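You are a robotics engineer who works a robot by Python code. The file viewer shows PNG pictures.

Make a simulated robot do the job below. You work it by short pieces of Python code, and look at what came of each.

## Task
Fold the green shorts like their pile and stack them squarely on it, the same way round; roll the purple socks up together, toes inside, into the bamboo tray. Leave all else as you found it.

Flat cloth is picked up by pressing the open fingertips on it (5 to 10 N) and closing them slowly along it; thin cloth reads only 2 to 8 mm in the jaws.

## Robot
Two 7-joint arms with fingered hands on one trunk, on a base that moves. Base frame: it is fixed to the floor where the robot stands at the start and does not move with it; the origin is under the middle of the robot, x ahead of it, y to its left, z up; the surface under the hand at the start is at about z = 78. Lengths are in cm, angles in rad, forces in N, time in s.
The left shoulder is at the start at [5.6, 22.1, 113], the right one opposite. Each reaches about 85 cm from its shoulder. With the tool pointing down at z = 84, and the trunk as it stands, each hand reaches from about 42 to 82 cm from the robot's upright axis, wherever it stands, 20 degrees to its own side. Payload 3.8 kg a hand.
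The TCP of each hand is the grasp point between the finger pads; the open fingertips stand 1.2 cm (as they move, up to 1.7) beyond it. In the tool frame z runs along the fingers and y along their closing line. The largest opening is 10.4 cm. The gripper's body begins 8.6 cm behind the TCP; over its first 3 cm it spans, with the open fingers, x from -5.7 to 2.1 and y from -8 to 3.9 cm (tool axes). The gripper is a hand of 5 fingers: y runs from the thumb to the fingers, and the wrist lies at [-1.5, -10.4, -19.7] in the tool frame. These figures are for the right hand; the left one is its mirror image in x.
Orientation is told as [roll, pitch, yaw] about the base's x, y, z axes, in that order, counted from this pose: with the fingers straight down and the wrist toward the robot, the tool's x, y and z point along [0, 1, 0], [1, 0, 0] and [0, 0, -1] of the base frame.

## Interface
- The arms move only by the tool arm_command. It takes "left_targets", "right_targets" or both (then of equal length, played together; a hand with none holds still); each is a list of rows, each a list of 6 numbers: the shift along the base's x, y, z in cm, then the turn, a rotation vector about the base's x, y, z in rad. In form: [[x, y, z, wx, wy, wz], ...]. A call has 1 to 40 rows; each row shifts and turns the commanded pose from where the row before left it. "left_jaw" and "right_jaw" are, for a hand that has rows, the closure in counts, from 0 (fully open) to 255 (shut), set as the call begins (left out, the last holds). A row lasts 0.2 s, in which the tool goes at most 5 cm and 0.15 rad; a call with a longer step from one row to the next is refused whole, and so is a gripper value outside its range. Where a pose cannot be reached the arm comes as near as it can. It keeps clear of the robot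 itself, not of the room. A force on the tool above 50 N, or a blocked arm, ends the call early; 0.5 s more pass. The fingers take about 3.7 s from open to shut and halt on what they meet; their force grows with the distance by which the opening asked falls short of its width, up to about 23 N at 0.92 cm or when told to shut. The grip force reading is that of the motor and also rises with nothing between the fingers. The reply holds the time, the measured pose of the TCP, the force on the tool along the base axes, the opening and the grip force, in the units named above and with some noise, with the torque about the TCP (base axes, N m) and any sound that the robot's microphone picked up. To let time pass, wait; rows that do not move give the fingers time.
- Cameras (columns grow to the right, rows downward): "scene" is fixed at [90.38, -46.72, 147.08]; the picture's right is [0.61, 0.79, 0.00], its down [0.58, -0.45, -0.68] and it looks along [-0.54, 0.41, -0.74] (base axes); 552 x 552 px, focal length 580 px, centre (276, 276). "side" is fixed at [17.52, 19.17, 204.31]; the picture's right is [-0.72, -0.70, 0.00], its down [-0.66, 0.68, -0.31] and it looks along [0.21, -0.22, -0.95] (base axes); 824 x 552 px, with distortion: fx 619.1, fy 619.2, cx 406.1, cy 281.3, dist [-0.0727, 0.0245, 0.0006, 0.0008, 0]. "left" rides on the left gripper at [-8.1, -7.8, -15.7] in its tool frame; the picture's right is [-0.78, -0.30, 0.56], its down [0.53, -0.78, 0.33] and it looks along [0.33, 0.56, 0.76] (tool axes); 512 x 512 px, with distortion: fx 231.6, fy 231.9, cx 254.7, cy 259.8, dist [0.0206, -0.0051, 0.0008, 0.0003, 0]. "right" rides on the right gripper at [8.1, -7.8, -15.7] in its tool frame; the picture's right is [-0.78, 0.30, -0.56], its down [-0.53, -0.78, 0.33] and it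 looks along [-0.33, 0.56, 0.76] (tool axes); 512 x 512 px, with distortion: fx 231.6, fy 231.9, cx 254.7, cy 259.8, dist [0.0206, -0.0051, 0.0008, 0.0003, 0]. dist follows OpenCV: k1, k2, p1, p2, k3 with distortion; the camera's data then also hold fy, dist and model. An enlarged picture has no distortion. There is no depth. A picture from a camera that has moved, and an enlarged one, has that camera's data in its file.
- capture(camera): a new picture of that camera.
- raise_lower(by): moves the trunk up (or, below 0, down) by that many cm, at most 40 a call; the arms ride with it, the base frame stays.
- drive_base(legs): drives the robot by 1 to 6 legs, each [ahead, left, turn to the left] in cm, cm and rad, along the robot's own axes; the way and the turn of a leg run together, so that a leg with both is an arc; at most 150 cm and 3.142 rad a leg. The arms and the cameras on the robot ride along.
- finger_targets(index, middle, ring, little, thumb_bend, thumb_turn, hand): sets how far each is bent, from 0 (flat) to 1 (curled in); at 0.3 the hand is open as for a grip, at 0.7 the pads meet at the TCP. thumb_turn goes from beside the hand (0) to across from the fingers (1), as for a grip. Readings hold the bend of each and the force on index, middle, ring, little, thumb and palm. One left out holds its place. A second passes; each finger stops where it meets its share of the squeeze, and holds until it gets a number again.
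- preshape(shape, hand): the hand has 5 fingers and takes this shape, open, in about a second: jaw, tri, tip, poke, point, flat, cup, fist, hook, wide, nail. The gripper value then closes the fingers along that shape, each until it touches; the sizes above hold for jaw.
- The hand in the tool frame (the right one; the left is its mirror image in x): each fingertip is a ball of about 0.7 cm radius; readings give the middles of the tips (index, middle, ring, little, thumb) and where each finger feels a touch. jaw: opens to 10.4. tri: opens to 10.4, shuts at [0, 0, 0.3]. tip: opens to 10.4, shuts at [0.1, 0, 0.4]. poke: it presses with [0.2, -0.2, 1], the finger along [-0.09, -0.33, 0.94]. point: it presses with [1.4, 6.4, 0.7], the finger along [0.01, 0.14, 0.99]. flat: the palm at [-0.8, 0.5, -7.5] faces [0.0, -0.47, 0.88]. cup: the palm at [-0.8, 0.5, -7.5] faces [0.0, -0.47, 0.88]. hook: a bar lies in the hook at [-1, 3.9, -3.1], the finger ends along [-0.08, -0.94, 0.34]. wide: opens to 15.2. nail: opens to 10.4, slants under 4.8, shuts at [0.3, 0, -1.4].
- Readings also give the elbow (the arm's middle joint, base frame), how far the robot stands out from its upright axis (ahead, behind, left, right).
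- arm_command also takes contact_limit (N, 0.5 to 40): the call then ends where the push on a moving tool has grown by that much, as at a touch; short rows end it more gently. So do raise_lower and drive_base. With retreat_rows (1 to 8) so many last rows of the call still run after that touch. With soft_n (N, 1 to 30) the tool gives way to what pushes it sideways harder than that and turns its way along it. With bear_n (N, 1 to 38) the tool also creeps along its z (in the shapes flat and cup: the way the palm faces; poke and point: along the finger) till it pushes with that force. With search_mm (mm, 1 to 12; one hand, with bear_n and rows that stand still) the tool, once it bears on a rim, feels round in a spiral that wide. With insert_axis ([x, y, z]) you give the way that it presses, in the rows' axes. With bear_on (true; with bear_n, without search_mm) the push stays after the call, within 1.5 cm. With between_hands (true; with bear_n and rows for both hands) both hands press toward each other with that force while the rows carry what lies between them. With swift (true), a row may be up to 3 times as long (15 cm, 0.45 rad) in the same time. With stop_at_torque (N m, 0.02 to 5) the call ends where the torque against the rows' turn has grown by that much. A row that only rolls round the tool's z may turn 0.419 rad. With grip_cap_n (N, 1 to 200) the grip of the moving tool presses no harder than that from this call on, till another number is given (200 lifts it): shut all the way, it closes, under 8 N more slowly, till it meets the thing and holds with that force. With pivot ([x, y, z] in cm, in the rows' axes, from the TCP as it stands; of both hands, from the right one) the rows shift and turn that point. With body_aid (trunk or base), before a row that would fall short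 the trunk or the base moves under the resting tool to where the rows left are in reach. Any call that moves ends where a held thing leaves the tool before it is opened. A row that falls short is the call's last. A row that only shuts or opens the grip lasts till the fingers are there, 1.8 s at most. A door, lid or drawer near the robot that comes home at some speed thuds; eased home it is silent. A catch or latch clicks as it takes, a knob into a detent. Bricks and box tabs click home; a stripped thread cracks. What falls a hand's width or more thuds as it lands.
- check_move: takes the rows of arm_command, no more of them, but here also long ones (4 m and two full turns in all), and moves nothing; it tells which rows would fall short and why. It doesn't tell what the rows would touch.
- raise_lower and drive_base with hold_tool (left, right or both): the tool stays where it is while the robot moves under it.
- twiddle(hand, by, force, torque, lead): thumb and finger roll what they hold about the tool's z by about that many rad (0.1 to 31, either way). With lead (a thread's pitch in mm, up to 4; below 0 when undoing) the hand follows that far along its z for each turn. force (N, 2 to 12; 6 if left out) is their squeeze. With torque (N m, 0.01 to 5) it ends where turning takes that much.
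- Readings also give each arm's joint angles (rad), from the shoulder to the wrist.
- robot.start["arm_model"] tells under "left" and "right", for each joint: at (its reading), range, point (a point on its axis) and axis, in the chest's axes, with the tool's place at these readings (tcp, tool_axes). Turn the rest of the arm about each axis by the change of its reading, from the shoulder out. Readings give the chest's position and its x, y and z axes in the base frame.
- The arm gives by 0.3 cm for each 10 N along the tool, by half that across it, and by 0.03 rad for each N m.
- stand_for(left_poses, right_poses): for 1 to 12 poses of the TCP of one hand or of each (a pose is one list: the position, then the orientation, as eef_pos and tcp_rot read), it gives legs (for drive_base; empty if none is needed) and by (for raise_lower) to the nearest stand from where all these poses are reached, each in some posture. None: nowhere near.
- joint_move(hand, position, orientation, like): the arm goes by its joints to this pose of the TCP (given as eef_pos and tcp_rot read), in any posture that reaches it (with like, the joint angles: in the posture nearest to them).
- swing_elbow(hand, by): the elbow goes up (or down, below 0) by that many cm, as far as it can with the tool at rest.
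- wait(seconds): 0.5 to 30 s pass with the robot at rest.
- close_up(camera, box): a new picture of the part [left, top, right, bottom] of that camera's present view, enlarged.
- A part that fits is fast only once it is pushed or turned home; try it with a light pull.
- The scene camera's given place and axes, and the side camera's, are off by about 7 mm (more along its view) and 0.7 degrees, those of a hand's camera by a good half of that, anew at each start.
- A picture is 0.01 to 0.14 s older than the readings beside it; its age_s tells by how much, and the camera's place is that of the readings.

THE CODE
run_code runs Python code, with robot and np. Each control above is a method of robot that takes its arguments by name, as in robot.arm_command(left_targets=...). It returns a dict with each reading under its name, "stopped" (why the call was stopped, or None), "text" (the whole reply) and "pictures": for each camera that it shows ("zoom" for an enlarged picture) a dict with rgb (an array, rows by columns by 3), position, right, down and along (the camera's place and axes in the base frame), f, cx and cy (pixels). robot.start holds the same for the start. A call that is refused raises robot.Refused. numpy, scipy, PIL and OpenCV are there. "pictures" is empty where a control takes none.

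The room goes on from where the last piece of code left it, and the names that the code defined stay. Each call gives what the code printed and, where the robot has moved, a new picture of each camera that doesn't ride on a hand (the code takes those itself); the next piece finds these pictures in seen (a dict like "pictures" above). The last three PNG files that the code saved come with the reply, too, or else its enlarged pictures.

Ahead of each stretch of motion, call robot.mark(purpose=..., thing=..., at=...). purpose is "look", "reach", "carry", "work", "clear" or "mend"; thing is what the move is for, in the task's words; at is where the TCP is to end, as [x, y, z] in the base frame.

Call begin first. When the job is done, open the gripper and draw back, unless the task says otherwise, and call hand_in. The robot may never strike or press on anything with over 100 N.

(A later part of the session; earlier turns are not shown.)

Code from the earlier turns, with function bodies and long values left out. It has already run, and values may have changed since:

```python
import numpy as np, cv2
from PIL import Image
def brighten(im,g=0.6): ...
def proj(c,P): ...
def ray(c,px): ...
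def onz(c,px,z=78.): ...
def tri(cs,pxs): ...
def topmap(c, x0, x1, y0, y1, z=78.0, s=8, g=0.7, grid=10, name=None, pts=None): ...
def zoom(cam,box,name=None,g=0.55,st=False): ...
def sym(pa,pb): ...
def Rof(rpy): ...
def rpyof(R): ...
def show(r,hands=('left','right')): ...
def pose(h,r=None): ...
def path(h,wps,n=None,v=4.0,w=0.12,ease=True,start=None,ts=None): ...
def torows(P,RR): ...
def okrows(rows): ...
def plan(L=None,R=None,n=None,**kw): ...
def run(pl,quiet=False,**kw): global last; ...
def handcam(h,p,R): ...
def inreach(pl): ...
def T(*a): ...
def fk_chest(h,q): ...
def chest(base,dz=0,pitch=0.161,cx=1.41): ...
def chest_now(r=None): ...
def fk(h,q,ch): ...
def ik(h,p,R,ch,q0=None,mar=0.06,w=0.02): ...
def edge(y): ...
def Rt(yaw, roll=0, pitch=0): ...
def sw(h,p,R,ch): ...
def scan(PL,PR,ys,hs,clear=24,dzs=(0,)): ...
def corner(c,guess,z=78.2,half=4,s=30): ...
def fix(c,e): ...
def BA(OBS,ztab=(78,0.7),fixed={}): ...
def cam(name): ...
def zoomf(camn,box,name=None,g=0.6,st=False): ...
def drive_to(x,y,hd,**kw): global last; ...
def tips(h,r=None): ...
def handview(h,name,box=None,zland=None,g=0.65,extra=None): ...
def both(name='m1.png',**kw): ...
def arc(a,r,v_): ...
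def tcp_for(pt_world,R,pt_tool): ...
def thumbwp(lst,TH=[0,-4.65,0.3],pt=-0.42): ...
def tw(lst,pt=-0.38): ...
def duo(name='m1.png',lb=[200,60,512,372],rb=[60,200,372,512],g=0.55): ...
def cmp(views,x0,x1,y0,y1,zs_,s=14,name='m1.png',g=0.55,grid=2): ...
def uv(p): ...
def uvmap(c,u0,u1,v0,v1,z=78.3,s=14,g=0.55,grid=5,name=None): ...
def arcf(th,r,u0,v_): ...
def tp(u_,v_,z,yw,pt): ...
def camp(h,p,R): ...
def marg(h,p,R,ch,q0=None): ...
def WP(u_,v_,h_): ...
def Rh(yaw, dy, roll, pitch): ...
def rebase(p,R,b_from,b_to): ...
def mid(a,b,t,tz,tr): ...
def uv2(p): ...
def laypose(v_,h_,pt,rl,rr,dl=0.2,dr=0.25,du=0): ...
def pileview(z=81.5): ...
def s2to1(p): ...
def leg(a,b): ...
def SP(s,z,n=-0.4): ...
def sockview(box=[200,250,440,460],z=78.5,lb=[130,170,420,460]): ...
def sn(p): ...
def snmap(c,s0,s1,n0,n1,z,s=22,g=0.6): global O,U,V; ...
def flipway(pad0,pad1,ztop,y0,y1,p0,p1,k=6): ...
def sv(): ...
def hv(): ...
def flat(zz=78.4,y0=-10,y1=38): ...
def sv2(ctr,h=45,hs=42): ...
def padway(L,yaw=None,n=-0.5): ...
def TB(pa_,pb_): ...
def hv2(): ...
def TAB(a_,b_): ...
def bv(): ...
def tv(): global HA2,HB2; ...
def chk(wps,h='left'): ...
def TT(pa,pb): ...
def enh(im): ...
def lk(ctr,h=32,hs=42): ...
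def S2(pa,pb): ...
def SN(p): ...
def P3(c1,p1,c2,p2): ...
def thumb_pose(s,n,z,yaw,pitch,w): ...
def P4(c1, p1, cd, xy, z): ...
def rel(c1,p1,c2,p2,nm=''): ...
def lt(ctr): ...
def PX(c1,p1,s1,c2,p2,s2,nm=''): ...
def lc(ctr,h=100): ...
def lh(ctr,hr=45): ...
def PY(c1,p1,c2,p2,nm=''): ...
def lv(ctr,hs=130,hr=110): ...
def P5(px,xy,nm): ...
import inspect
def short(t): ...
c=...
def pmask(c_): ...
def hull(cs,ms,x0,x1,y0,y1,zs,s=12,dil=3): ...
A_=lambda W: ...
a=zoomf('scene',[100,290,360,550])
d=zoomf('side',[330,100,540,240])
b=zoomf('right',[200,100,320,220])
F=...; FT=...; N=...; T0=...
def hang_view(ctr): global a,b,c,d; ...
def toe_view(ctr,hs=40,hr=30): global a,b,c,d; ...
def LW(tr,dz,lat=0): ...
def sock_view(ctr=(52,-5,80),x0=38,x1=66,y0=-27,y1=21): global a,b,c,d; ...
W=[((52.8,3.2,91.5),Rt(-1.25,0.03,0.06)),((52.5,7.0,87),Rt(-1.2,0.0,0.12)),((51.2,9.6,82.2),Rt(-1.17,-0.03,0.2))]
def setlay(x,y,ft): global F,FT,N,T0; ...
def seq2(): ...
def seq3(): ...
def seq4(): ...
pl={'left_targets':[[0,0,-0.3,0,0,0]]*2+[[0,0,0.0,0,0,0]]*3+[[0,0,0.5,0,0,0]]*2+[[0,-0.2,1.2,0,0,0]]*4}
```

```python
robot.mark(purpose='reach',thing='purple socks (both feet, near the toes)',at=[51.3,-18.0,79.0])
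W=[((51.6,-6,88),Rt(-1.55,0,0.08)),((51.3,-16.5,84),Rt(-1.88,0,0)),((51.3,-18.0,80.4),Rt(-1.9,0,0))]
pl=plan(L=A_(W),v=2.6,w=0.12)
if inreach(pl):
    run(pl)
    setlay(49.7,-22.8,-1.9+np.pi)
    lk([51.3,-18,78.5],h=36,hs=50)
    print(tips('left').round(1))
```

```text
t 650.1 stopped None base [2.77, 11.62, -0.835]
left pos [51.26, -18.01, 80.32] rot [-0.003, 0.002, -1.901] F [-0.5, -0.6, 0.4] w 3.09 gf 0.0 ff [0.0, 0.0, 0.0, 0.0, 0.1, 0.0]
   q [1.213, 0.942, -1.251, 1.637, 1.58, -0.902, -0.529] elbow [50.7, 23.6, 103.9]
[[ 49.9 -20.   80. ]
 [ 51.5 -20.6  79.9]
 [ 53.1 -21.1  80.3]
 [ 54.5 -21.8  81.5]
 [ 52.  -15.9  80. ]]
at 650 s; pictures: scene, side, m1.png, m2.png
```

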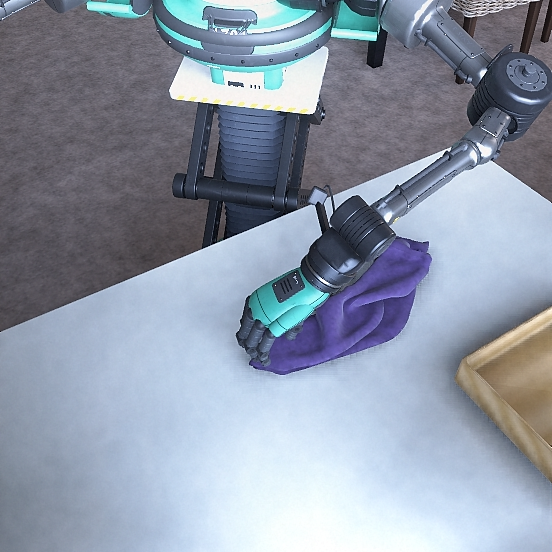

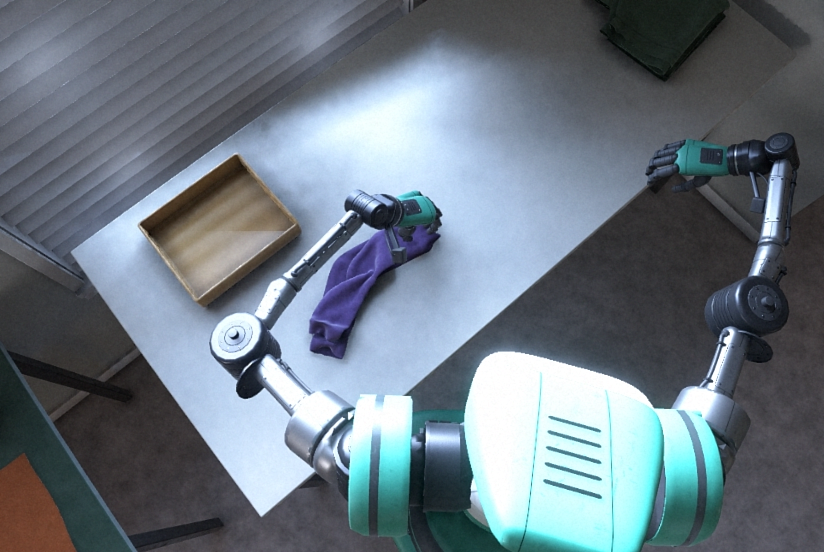

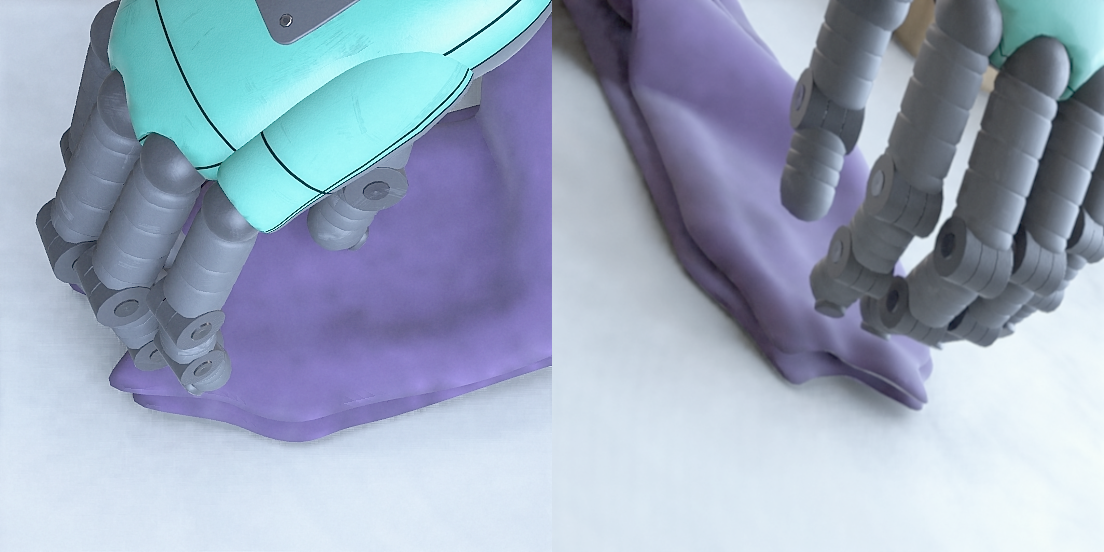

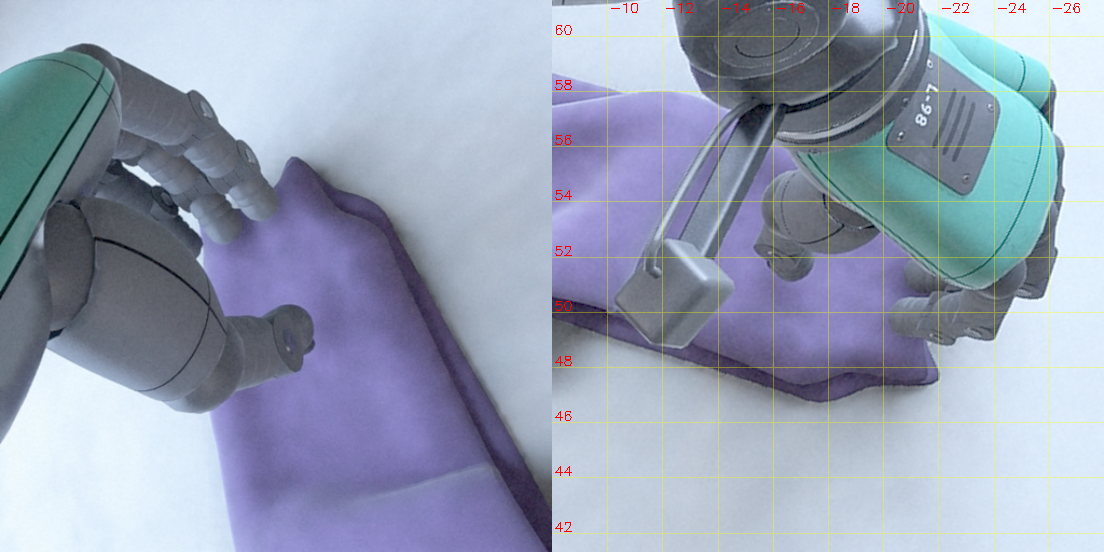

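```python
r=run({'left_targets':[[0.15,0.2,-0.35,0,0,0]]*2},quiet=True)
r=run({'left_targets':[[0.]*6]*7},bear_n=7)
r=run({'left_targets':[[0.]*6]*7},bear_n=7,left_jaw=255)
robot.mark(purpose='work',thing='purple socks: lift by the toes and fold the toes in',at=[52,-12,112])
p,R_=pose('left')
pl=plan(L=A_([(p+np.array([0.1,0.3,2]),Rt(-1.9,0,-0.02)),(p+np.array([0.6,2,8]),Rt(-1.88,0,-0.1))]),v=1.1,w=0.08)
if inreach(pl): run(pl)
lk(pose('left')[0]-np.array([0,0,2.]),h=36,hs=55);
```

```text
t 652.8 stopped None base [2.77, 11.62, -0.835]
left pos [51.61, -17.72, 79.21] rot [-0.002, -0.003, -1.901] F [-1.4, 0.4, 8.2] w 2.93 gf 0.0 ff [0.1, 0.0, 0.0, 0.1, 0.0, 0.0]
   q [1.189, 0.942, -1.25, 1.618, 1.585, -0.881, -0.56] elbow [50.62, 23.8, 103.49]
t 656.0 stopped None base [2.77, 11.62, -0.835]
left pos [51.66, -17.73, 79.21] rot [-0.002, -0.002, -1.899] F [0.9, 0.2, 7.3] w 0.0 gf 22.7 ff [0.1, 0.0, 0.0, 0.0, 0.0, 0.0]
   q [1.189, 0.942, -1.248, 1.618, 1.581, -0.883, -0.557] elbow [50.62, 23.8, 103.49]
t 658.7 stopped None base [2.77, 11.62, -0.835]
left pos [52.28, -15.61, 86.87] rot [0.002, -0.098, -1.881] F [-0.3, 0.1, 0.1] w 0.0 gf 22.8 ff [0.1, 0.1, 0.0, 0.1, 0.0, 0.0]
   q [1.204, 1.101, -1.131, 1.773, 1.7, -0.913, -0.555] elbow [50.7, 27.91, 106.01]
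at 659 s; pictures: scene, side, m1.png, m2.png
```

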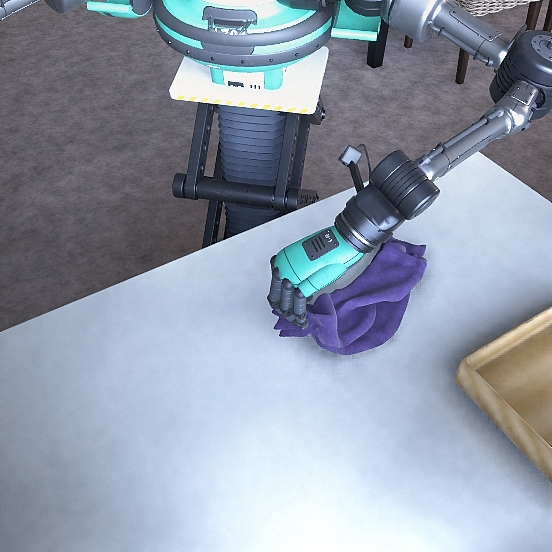

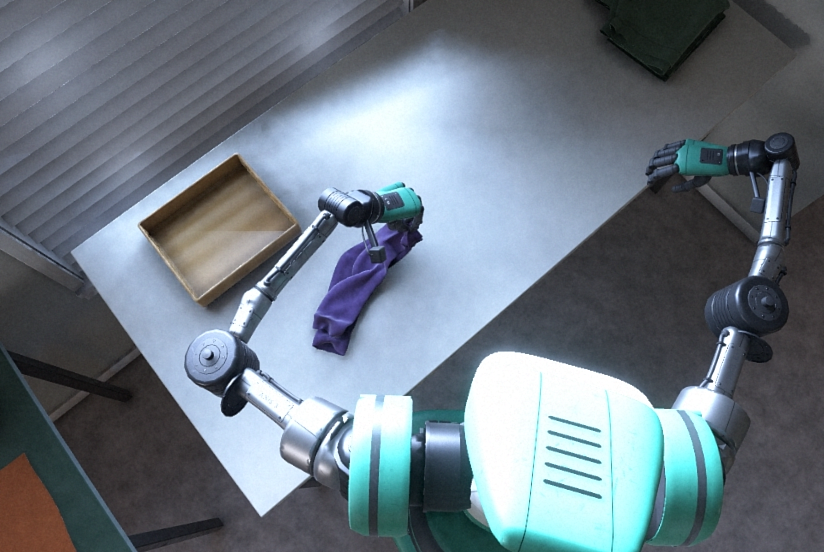

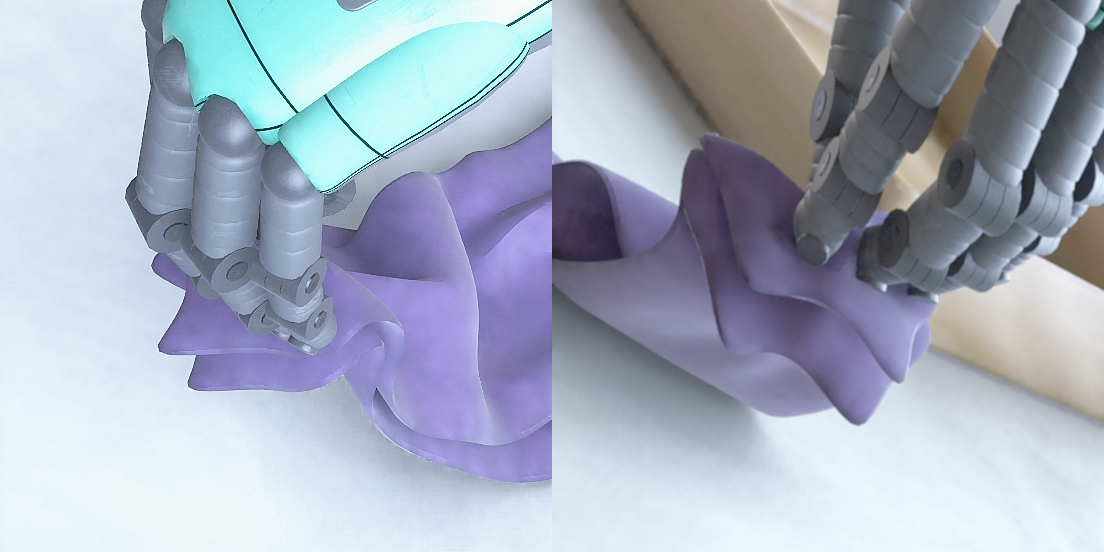

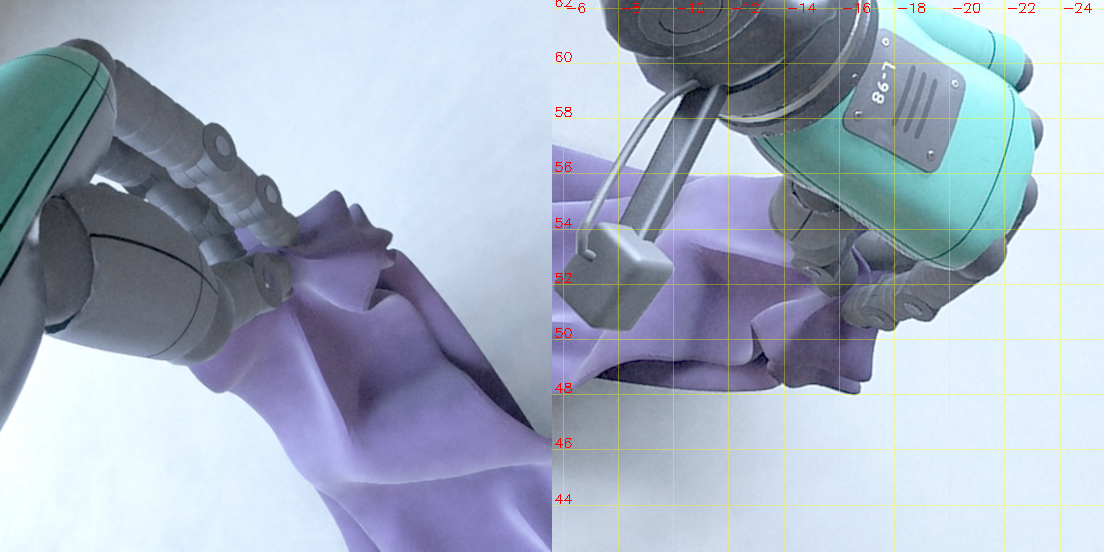

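```python
W=[((53.2,-12.5,97),Rt(-1.8,0,-0.15)),((54,-10.5,106),Rt(-1.65,0,-0.2)),((54,-10,113),Rt(-1.5,0,-0.2))]
pl=plan(L=A_(W),v=1.8,w=0.08)
if inreach(pl):
    run(pl); hang_view([54,-9,95])
```

```text
t 663.4 stopped None base [2.77, 11.62, -0.835]
left pos [53.98, -10.04, 112.96] rot [-0.001, -0.195, -1.501] F [-0.4, 0.0, -0.4] w 0.0 gf 23.6 ff [0.0, 0.0, 0.1, 0.0, 0.0, 0.0]
   q [1.625, 1.281, -0.909, 1.932, 1.737, -1.257, 0.023] elbow [50.31, 32.09, 113.31]
at 664 s; pictures: scene, side, m1.png, m2.png
```

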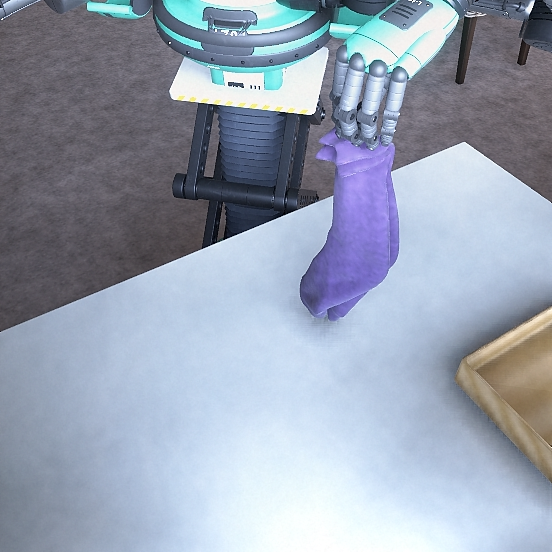

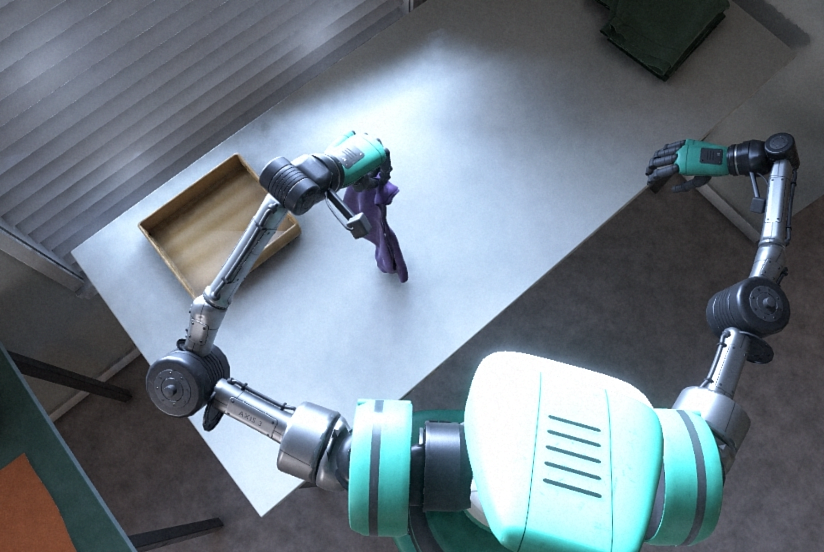

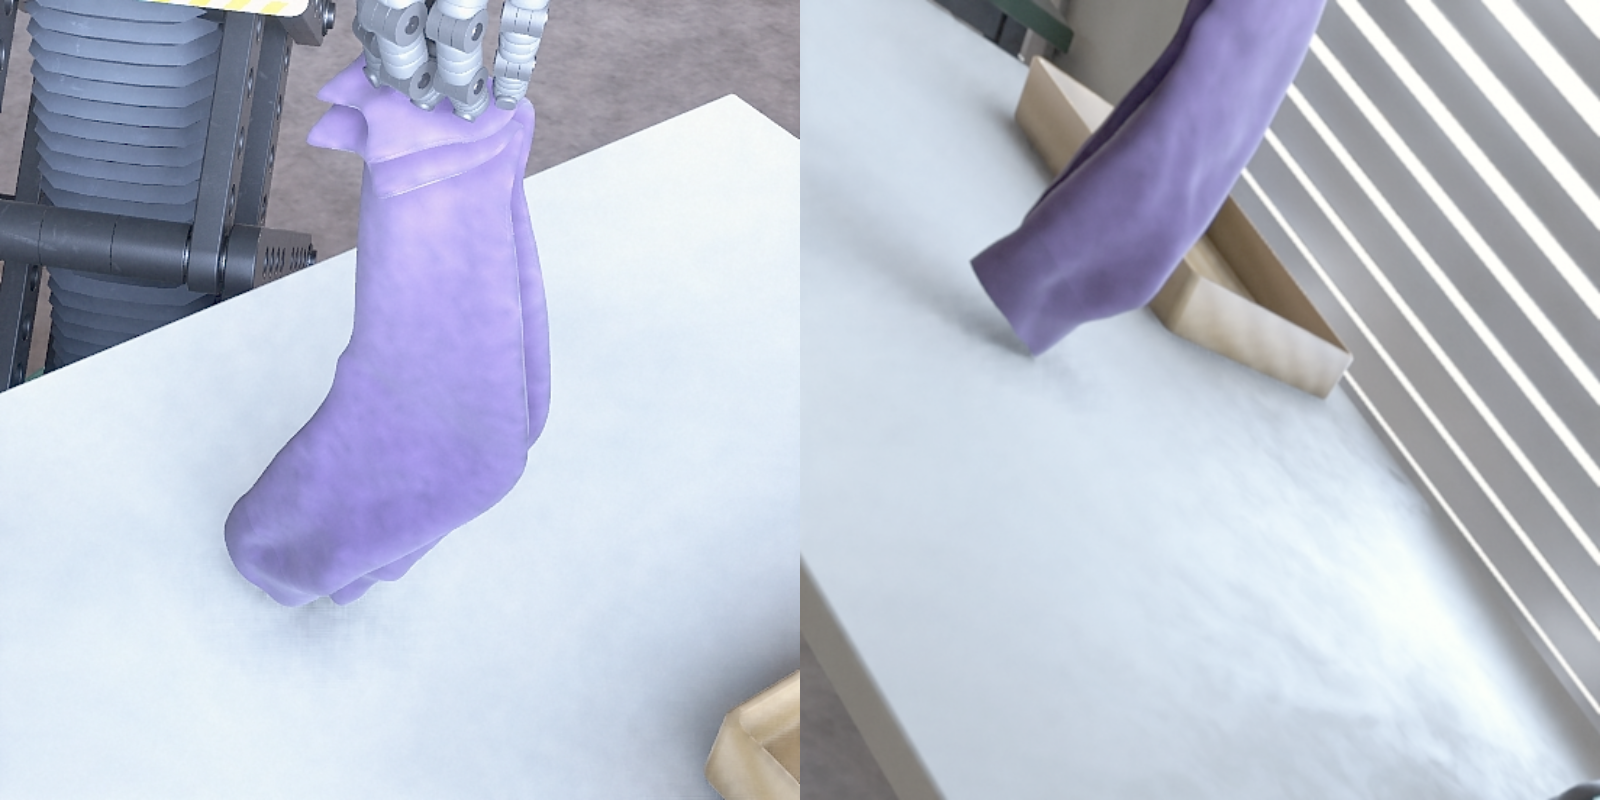

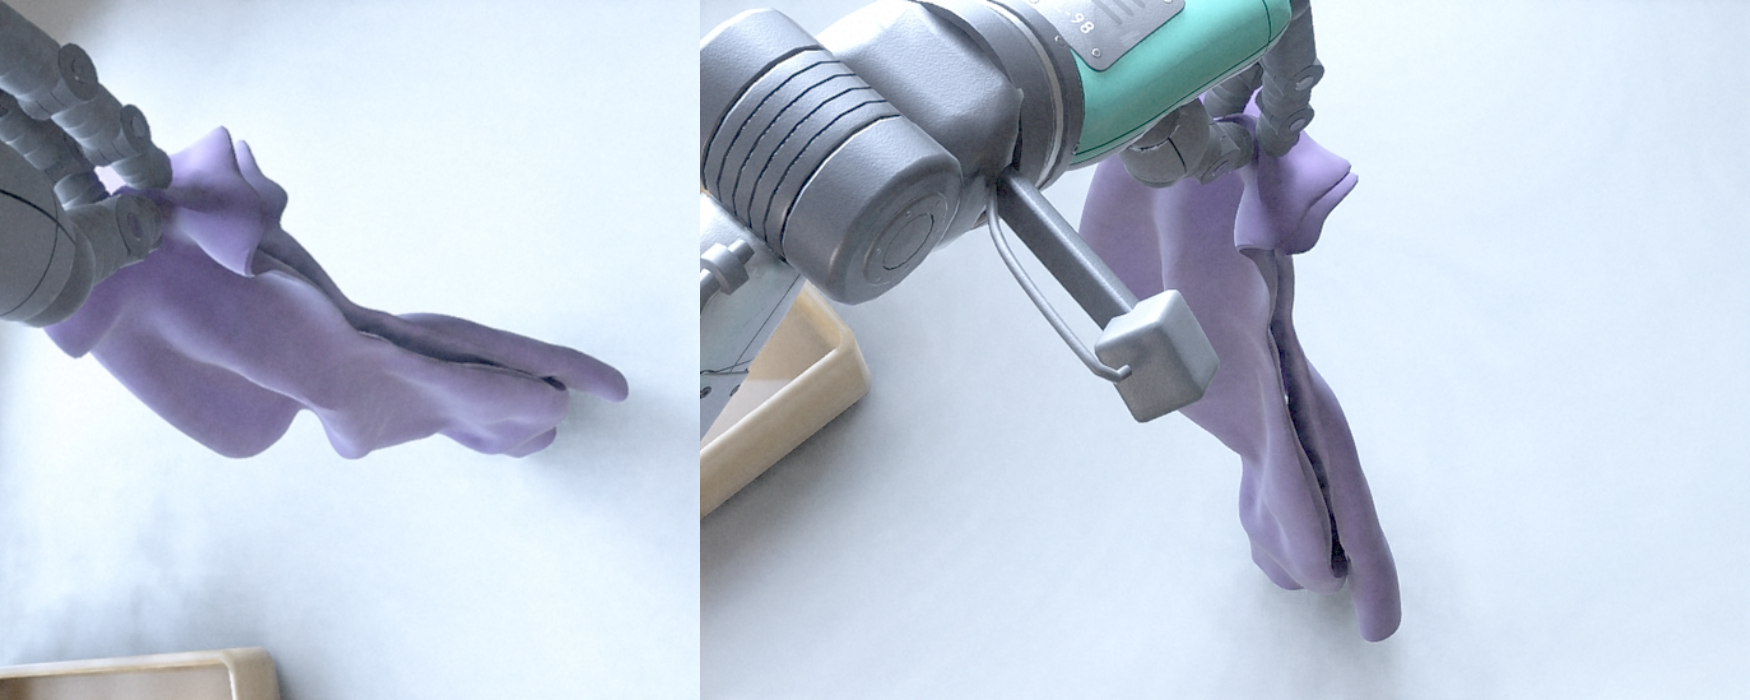

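```python
PX(a,(290,605),800,b,(233,355),800,'A low corner')
PX(a,(340,603),800,b,(233,355),800,'B low corner?')
PX(b,(171,260),800,d,(680,640),1050,'A inner corner')
PX(b,(171,260),800,c,(627,395),700,'A inner corner')
PX(a,(522,480),800,b,(350,300),800,'heel?')
PX(a,(545,430),800,c,(240,457),700,'B heel')
PX(a,(340,603),800,d,(595,590),1050,'B low')
PX(a,(340,603),800,c,(520,457),700,'B low')
cs=[a,b,c,d]; ms=[pmask(c_) for c_ in cs]
ms=[cv2.morphologyEx(m.astype(np.uint8),cv2.MORPH_CLOSE,np.ones((9,9),np.uint8))>0 for m in ms]
ims=hull(cs,ms,42,64,-18,0,[79,80.5,82,84,87,90,94,98,102,106],s=15)
Image.fromarray(np.vstack([np.hstack(ims[:5]),np.hstack(ims[5:])])).save('m2.png')
```

```text
A low corner [ 49.5 -10.8  77.5] s 11.3 n 4.1 [[1.0, -4.0], [1.0, 3.0]]
B low corner? [51.  -8.7 76.9] s 13.8 n 3.3 [[-1.0, 2.0], [-1.0, -2.0]]
A inner corner [45.2 -8.2 80.7] s 12.4 n 9.0 [[-1.0, -0.0], [-0.0, -2.0]]
A inner corner [45.  -8.2 80.8] s 12.3 n 9.2 [[-3.0, -2.0], [-4.0, -1.0]]
heel? [57.8 -5.2 85. ] s 19.3 n -2.0 [[-20.0, 54.0], [-11.0, -48.0]]
B heel [59.8 -6.7 96.5] s 18.5 n -4.4 [[-6.0, 0.0], [-3.0, 6.0]]
B low [50.4 -8.1 76.1] s 14.1 n 4.1 [[-1.0, -0.0], [-1.0, 0.0]]
B low [51.  -7.8 76.4] s 14.6 n 3.6 [[8.0, 1.0], [3.0, -7.0]]
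at 664 s; pictures: m2.png
```

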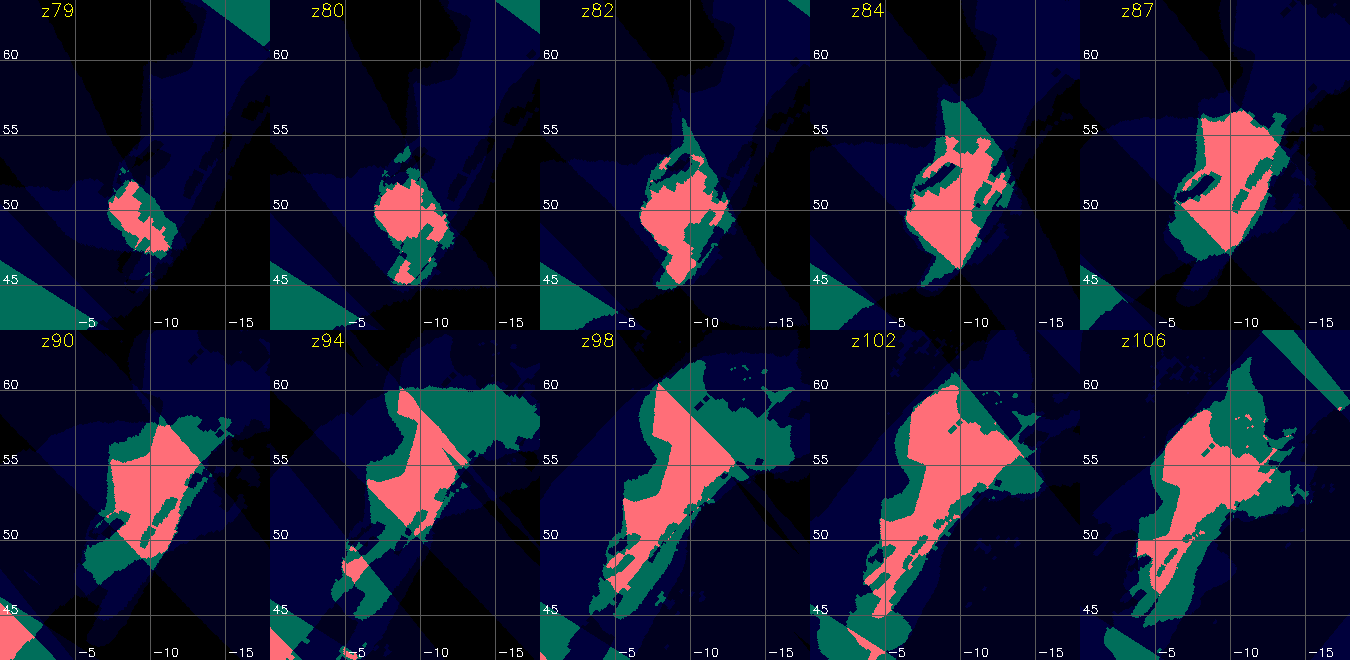

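```python
W=[((53.8,-7.5,113.8),Rt(-1.32,0,-0.2)),((53.3,-2,112.3),Rt(-1.2,0,-0.2)),((52.6,4,109.2),Rt(-1.2,0,-0.2)),((51.7,11,104),Rt(-1.2,0,-0.2)),((50.9,17,98.5),Rt(-1.2,0,-0.2))]
pl=plan(L=A_(W),v=1.5,w=0.08)
if inreach(pl):
    run(pl); sock_view(ctr=(50,9,84),x0=38,x1=66,y0=-10,y1=34)
```

```text
t 672.2 stopped None base [2.77, 11.62, -0.835]
left pos [50.81, 17.05, 98.58] rot [0.0, -0.209, -1.201] F [-0.1, 0.3, -0.3] w 0.0 gf 23.2 ff [0.0, 0.0, 0.0, 0.0, 0.0, 0.0]
   q [1.803, 2.56, -1.478, 2.475, 2.059, -0.939, -0.569] elbow [21.19, 50.89, 111.38]
at 673 s; pictures: scene, side, m1.png, m2.png
```

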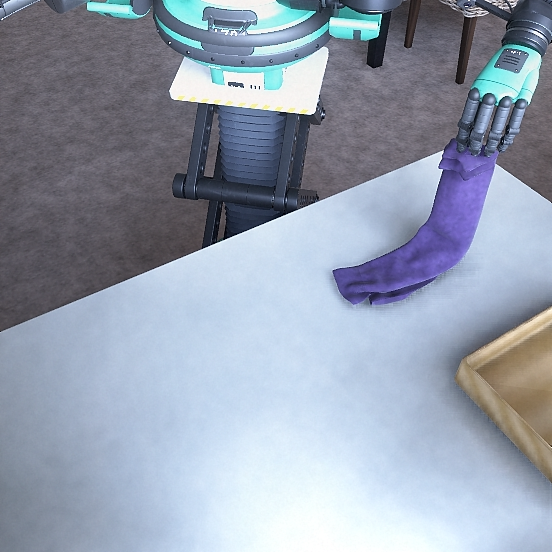

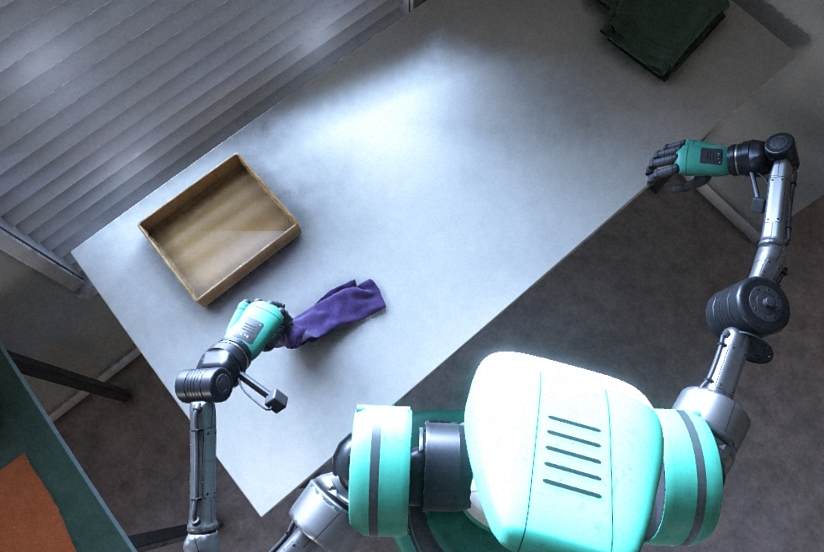

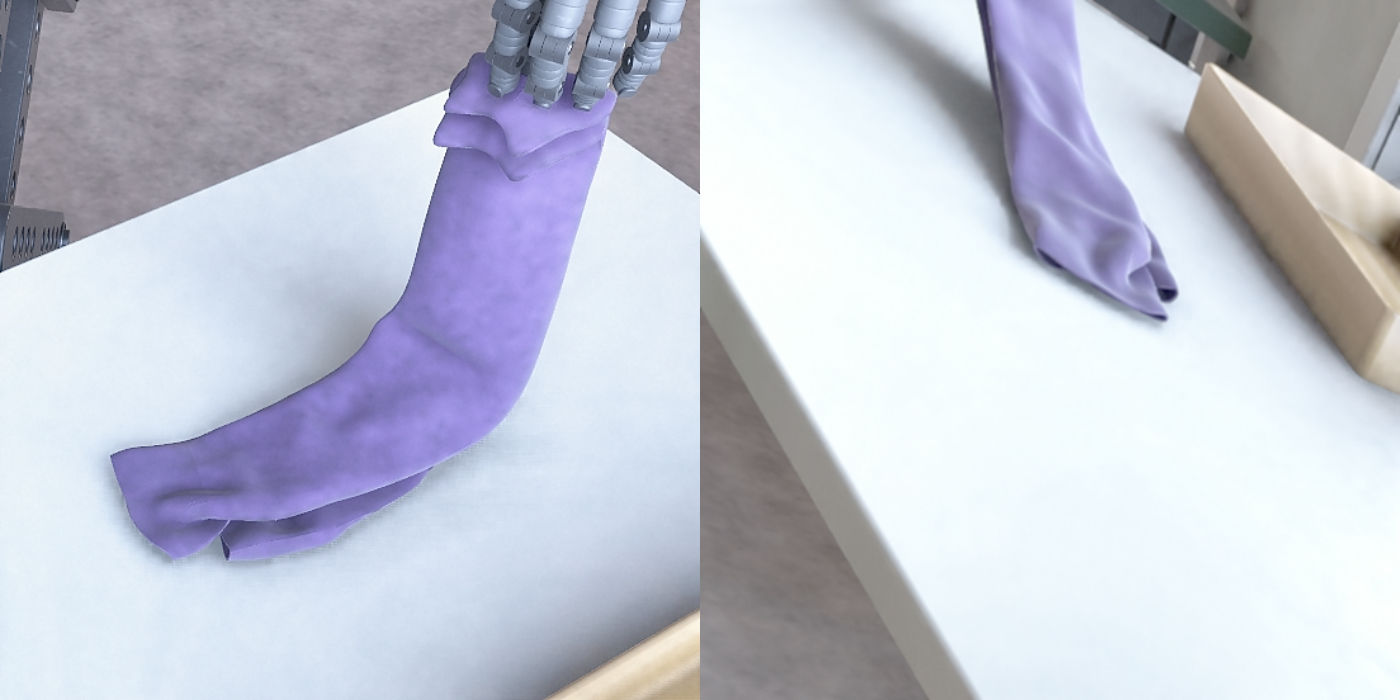

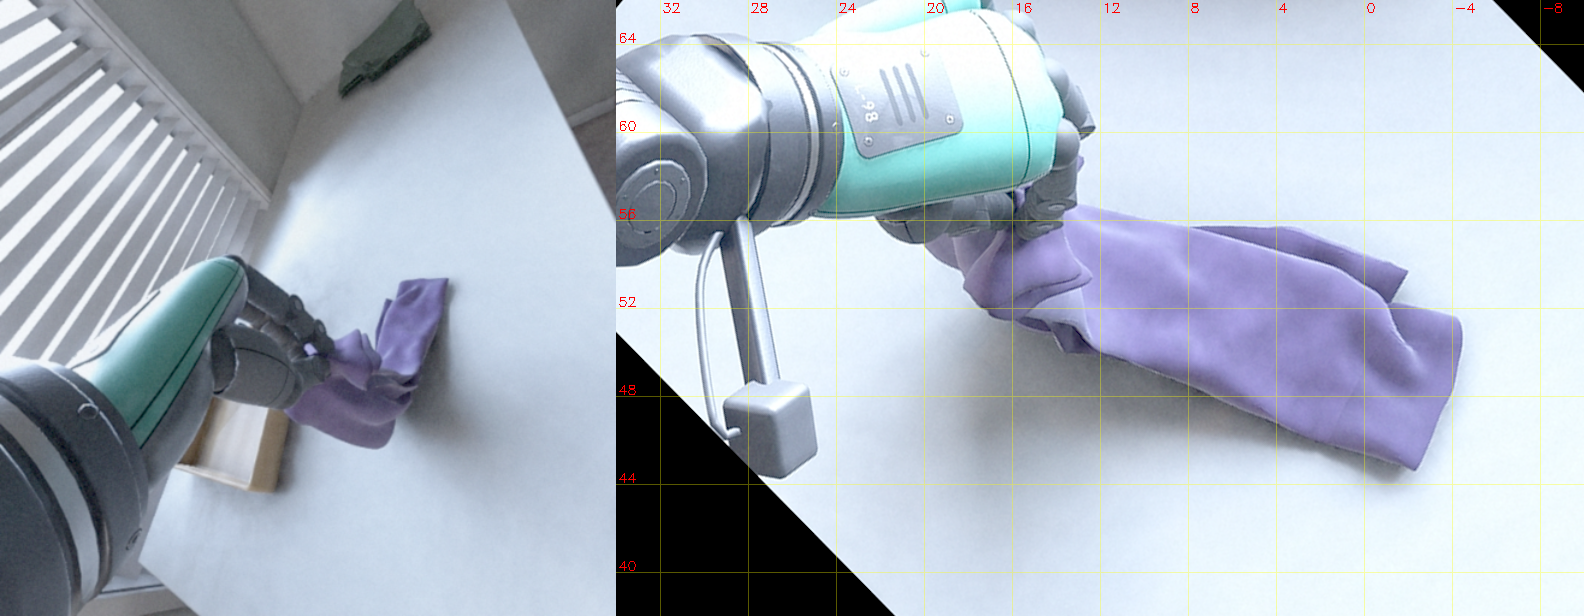

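```python
W=[((50.3,22.3,93.8),Rt(-1.17,0,-0.2)),((49.1,26.4,89),Rt(-1.13,0,-0.2)),((48.4,28.0,86.3),Rt(-1.12,0,-0.2))]
pl=plan(L=A_(W),v=1.3,w=0.08)
if inreach(pl):
    run(pl); sock_view(ctr=(51,15,81),x0=38,x1=66,y0=-8,y1=36)
```

```text
17 rows: left hand would fall short: row 2, 3, 4, 5, 6, 7, 8, 9, 10, 11, 12, 13, 14, 15, 16 (row 2: joint 2 at its end (1 is at the shoulder); short by 0.6 cm and 0.0 rad; another posture of the arm reaches the last pose; with body_aid the robot looks for a place from which the rows are in reach)
left fingertips at the last pose, as now bent (base frame): [[47.8, 27.0, 86.0], [49.7, 28.1, 86.0], [51.0, 29.2, 86.2], [52.3, 29.
at 676 s; pictures: scene, side
```

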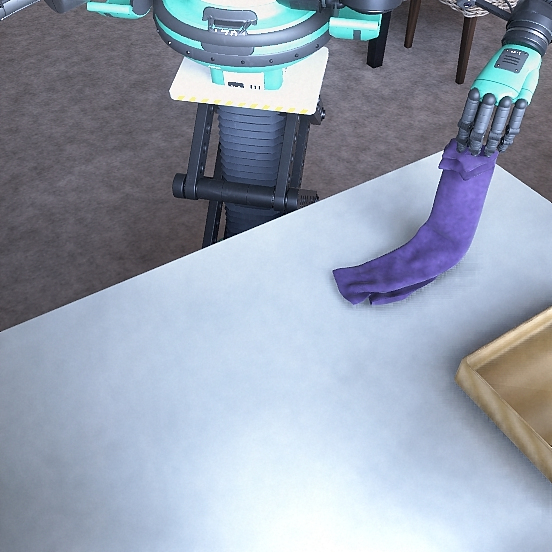

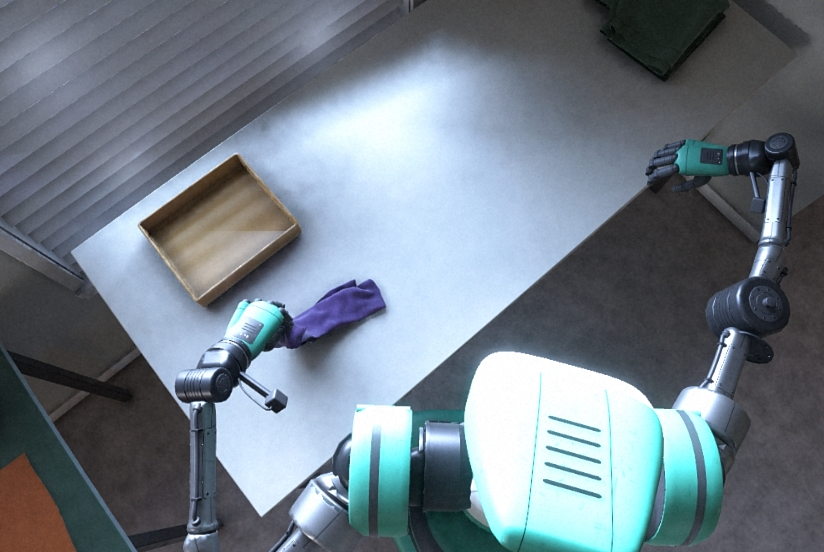

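```python
m=robot.start['arm_model']['left']
try:
    print([ (j['range']) for j in m['joints']])
except Exception as e: print(type(m), m if not isinstance(m,dict) else m.keys())
for yw,ro,pt in [(-1.12,0,-0.2),(-1.12,0,0.0),(-1.12,-0.15,-0.1),(-1.3,0,-0.2),(-1.3,0,0),(-1.12,-0.15,0.05)]:
    W=[((50.3,22.3,93.8),Rt((yw-1.2)/2,ro/2,(pt-0.2)/2)),((49.1,26.4,89),Rt(yw,ro,pt)),((48.4,28.0,86.3),Rt(yw,ro,pt))]
    pl=plan(L=A_(W),v=1.3,w=0.08); print(yw,ro,pt,short(robot.check_move(**pl)['text']))
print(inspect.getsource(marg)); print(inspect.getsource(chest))
Image.fromarray(np.zeros((8,8,3),np.uint8)).save('m1.png')
```

```text
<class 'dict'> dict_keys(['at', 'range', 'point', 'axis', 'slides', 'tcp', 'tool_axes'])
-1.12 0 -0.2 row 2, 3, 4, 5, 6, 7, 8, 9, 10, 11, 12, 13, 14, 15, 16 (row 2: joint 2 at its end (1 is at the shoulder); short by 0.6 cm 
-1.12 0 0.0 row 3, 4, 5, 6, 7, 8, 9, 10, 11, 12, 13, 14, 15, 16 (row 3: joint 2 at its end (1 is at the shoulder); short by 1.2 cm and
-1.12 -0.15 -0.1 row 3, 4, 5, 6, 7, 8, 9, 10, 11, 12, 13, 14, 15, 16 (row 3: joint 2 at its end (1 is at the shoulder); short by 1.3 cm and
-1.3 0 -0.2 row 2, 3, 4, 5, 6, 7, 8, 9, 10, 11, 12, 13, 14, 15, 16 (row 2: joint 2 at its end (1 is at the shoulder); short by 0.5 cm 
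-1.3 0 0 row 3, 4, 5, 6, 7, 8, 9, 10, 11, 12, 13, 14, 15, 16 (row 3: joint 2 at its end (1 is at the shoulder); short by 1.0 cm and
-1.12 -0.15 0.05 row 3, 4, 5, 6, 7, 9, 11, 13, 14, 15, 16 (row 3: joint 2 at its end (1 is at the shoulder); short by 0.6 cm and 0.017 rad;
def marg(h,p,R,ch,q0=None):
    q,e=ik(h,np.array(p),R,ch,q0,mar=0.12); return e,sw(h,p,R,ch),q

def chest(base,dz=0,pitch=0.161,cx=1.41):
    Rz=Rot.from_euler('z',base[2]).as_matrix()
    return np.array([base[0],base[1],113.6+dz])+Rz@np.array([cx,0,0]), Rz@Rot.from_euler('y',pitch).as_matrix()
at 680 s; pictures: scene, side, m1.png
```

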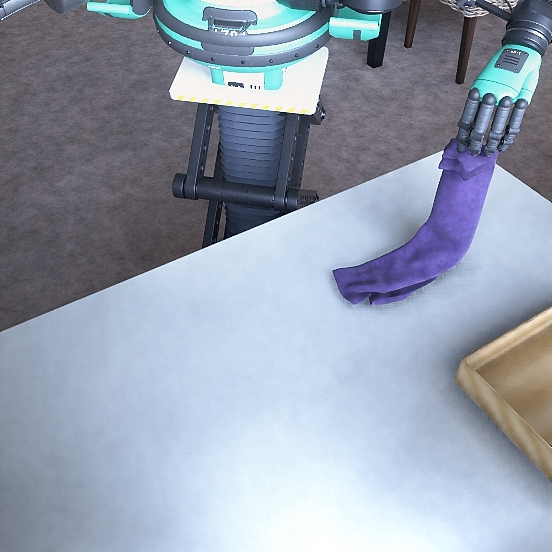

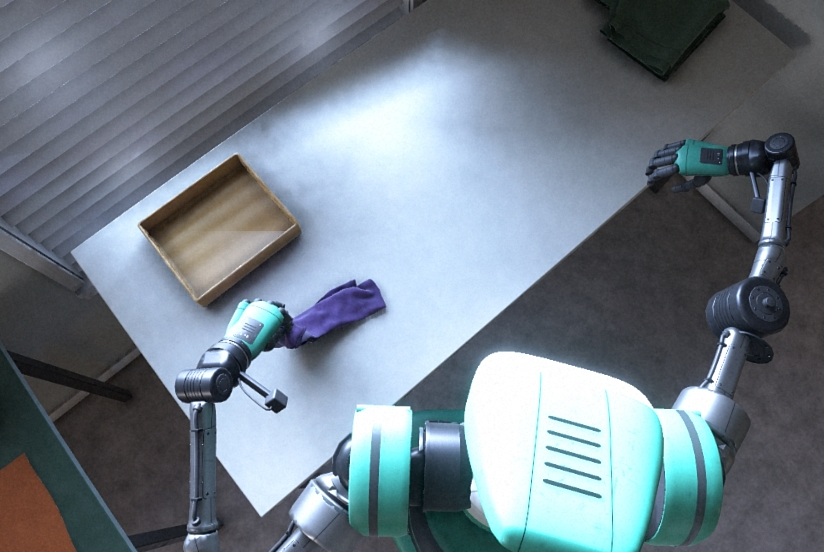

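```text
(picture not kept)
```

```python
r=robot.drive_base(legs=[[0,0,0.5]],hold_tool='left'); last=r; show(r,['left','right'])
pl=plan(L=A_([((50.3,22.3,93.8),Rt(-1.17,0,-0.2)),((49.1,26.4,89),Rt(-1.13,0,-0.2)),((48.4,28.0,86.3),Rt(-1.12,0,-0.2))]),v=1.3,w=0.08)
print(inreach(pl))
setlay(47.2,30,-1.12)
pre=[((50.3,22.3,93.8),Rt(-1.17,0,-0.2))]
print(short(chk(pre+seq2())),'|',short(chk(pre+seq3())),'|',short(chk(pre+seq4())))
```

```text
t 687.3 stopped None base [2.46, 11.0, -0.331]
left pos [50.87, 17.29, 98.48] rot [0.0, -0.204, -1.194] F [-0.4, -0.2, -0.2] w 0.0 gf 22.5 ff [0.0, 0.0, 0.0, 0.0, 0.1, 0.0]
   q [1.665, 1.588, -1.407, 2.257, 1.836, -0.815, -0.271] elbow [26.8, 57.0, 113.08]
right pos [51.29, -41.41, 89.97] rot [0.004, -0.246, 1.042] F [0.0, -0.1, 0.5] w 4.22 gf 0.0 ff [0.0, 0.1, 0.0, 0.0, 0.0, 0.0]
   q [1.588, 0.609, -1.375, 0.314, 2.314, -1.6, -1.693] elbow [20.41, -33.51, 109.6]
True
OK | row 4 (row 4: joint 3, 5 at its end (1 is at the shoulder); short by 2.0 cm and 0.07 rad; another posture of the arm reach | OK
at 687 s; pictures: scene, side
```

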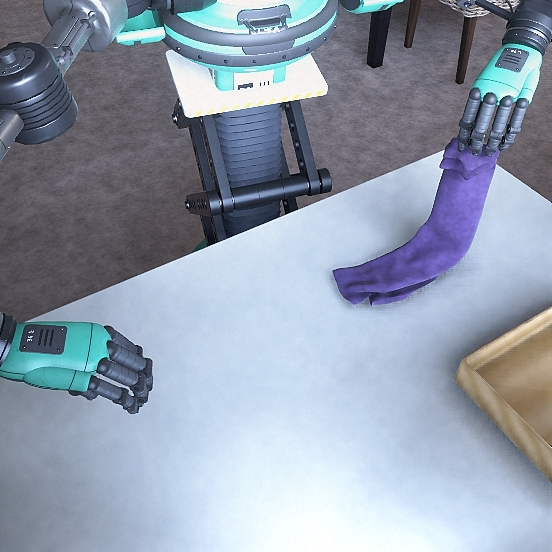

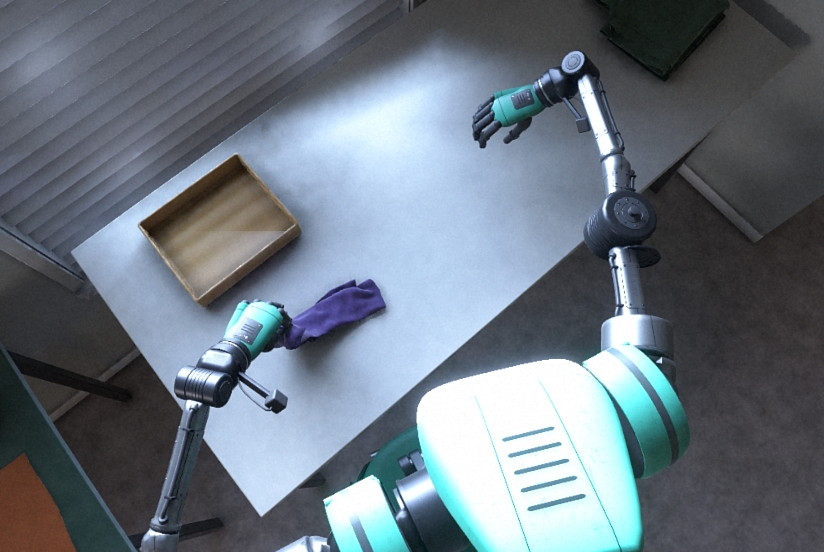

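```python
if inreach(pl):
    run(pl); sock_view(ctr=(51,15,81),x0=38,x1=66,y0=-8,y1=36)
```

```text
t 691.0 stopped None base [2.46, 11.0, -0.331]
left pos [48.33, 28.01, 86.29] rot [0.0, -0.199, -1.126] F [-0.3, -0.6, 0.5] w 0.0 gf 23.1 ff [0.0, 0.0, 0.1, 0.0, 0.0, 0.0]
   q [1.492, 1.906, -1.684, 2.26, 2.039, -0.55, -0.845] elbow [17.88, 59.22, 114.12]
at 692 s; pictures: scene, side, m1.png, m2.png
```

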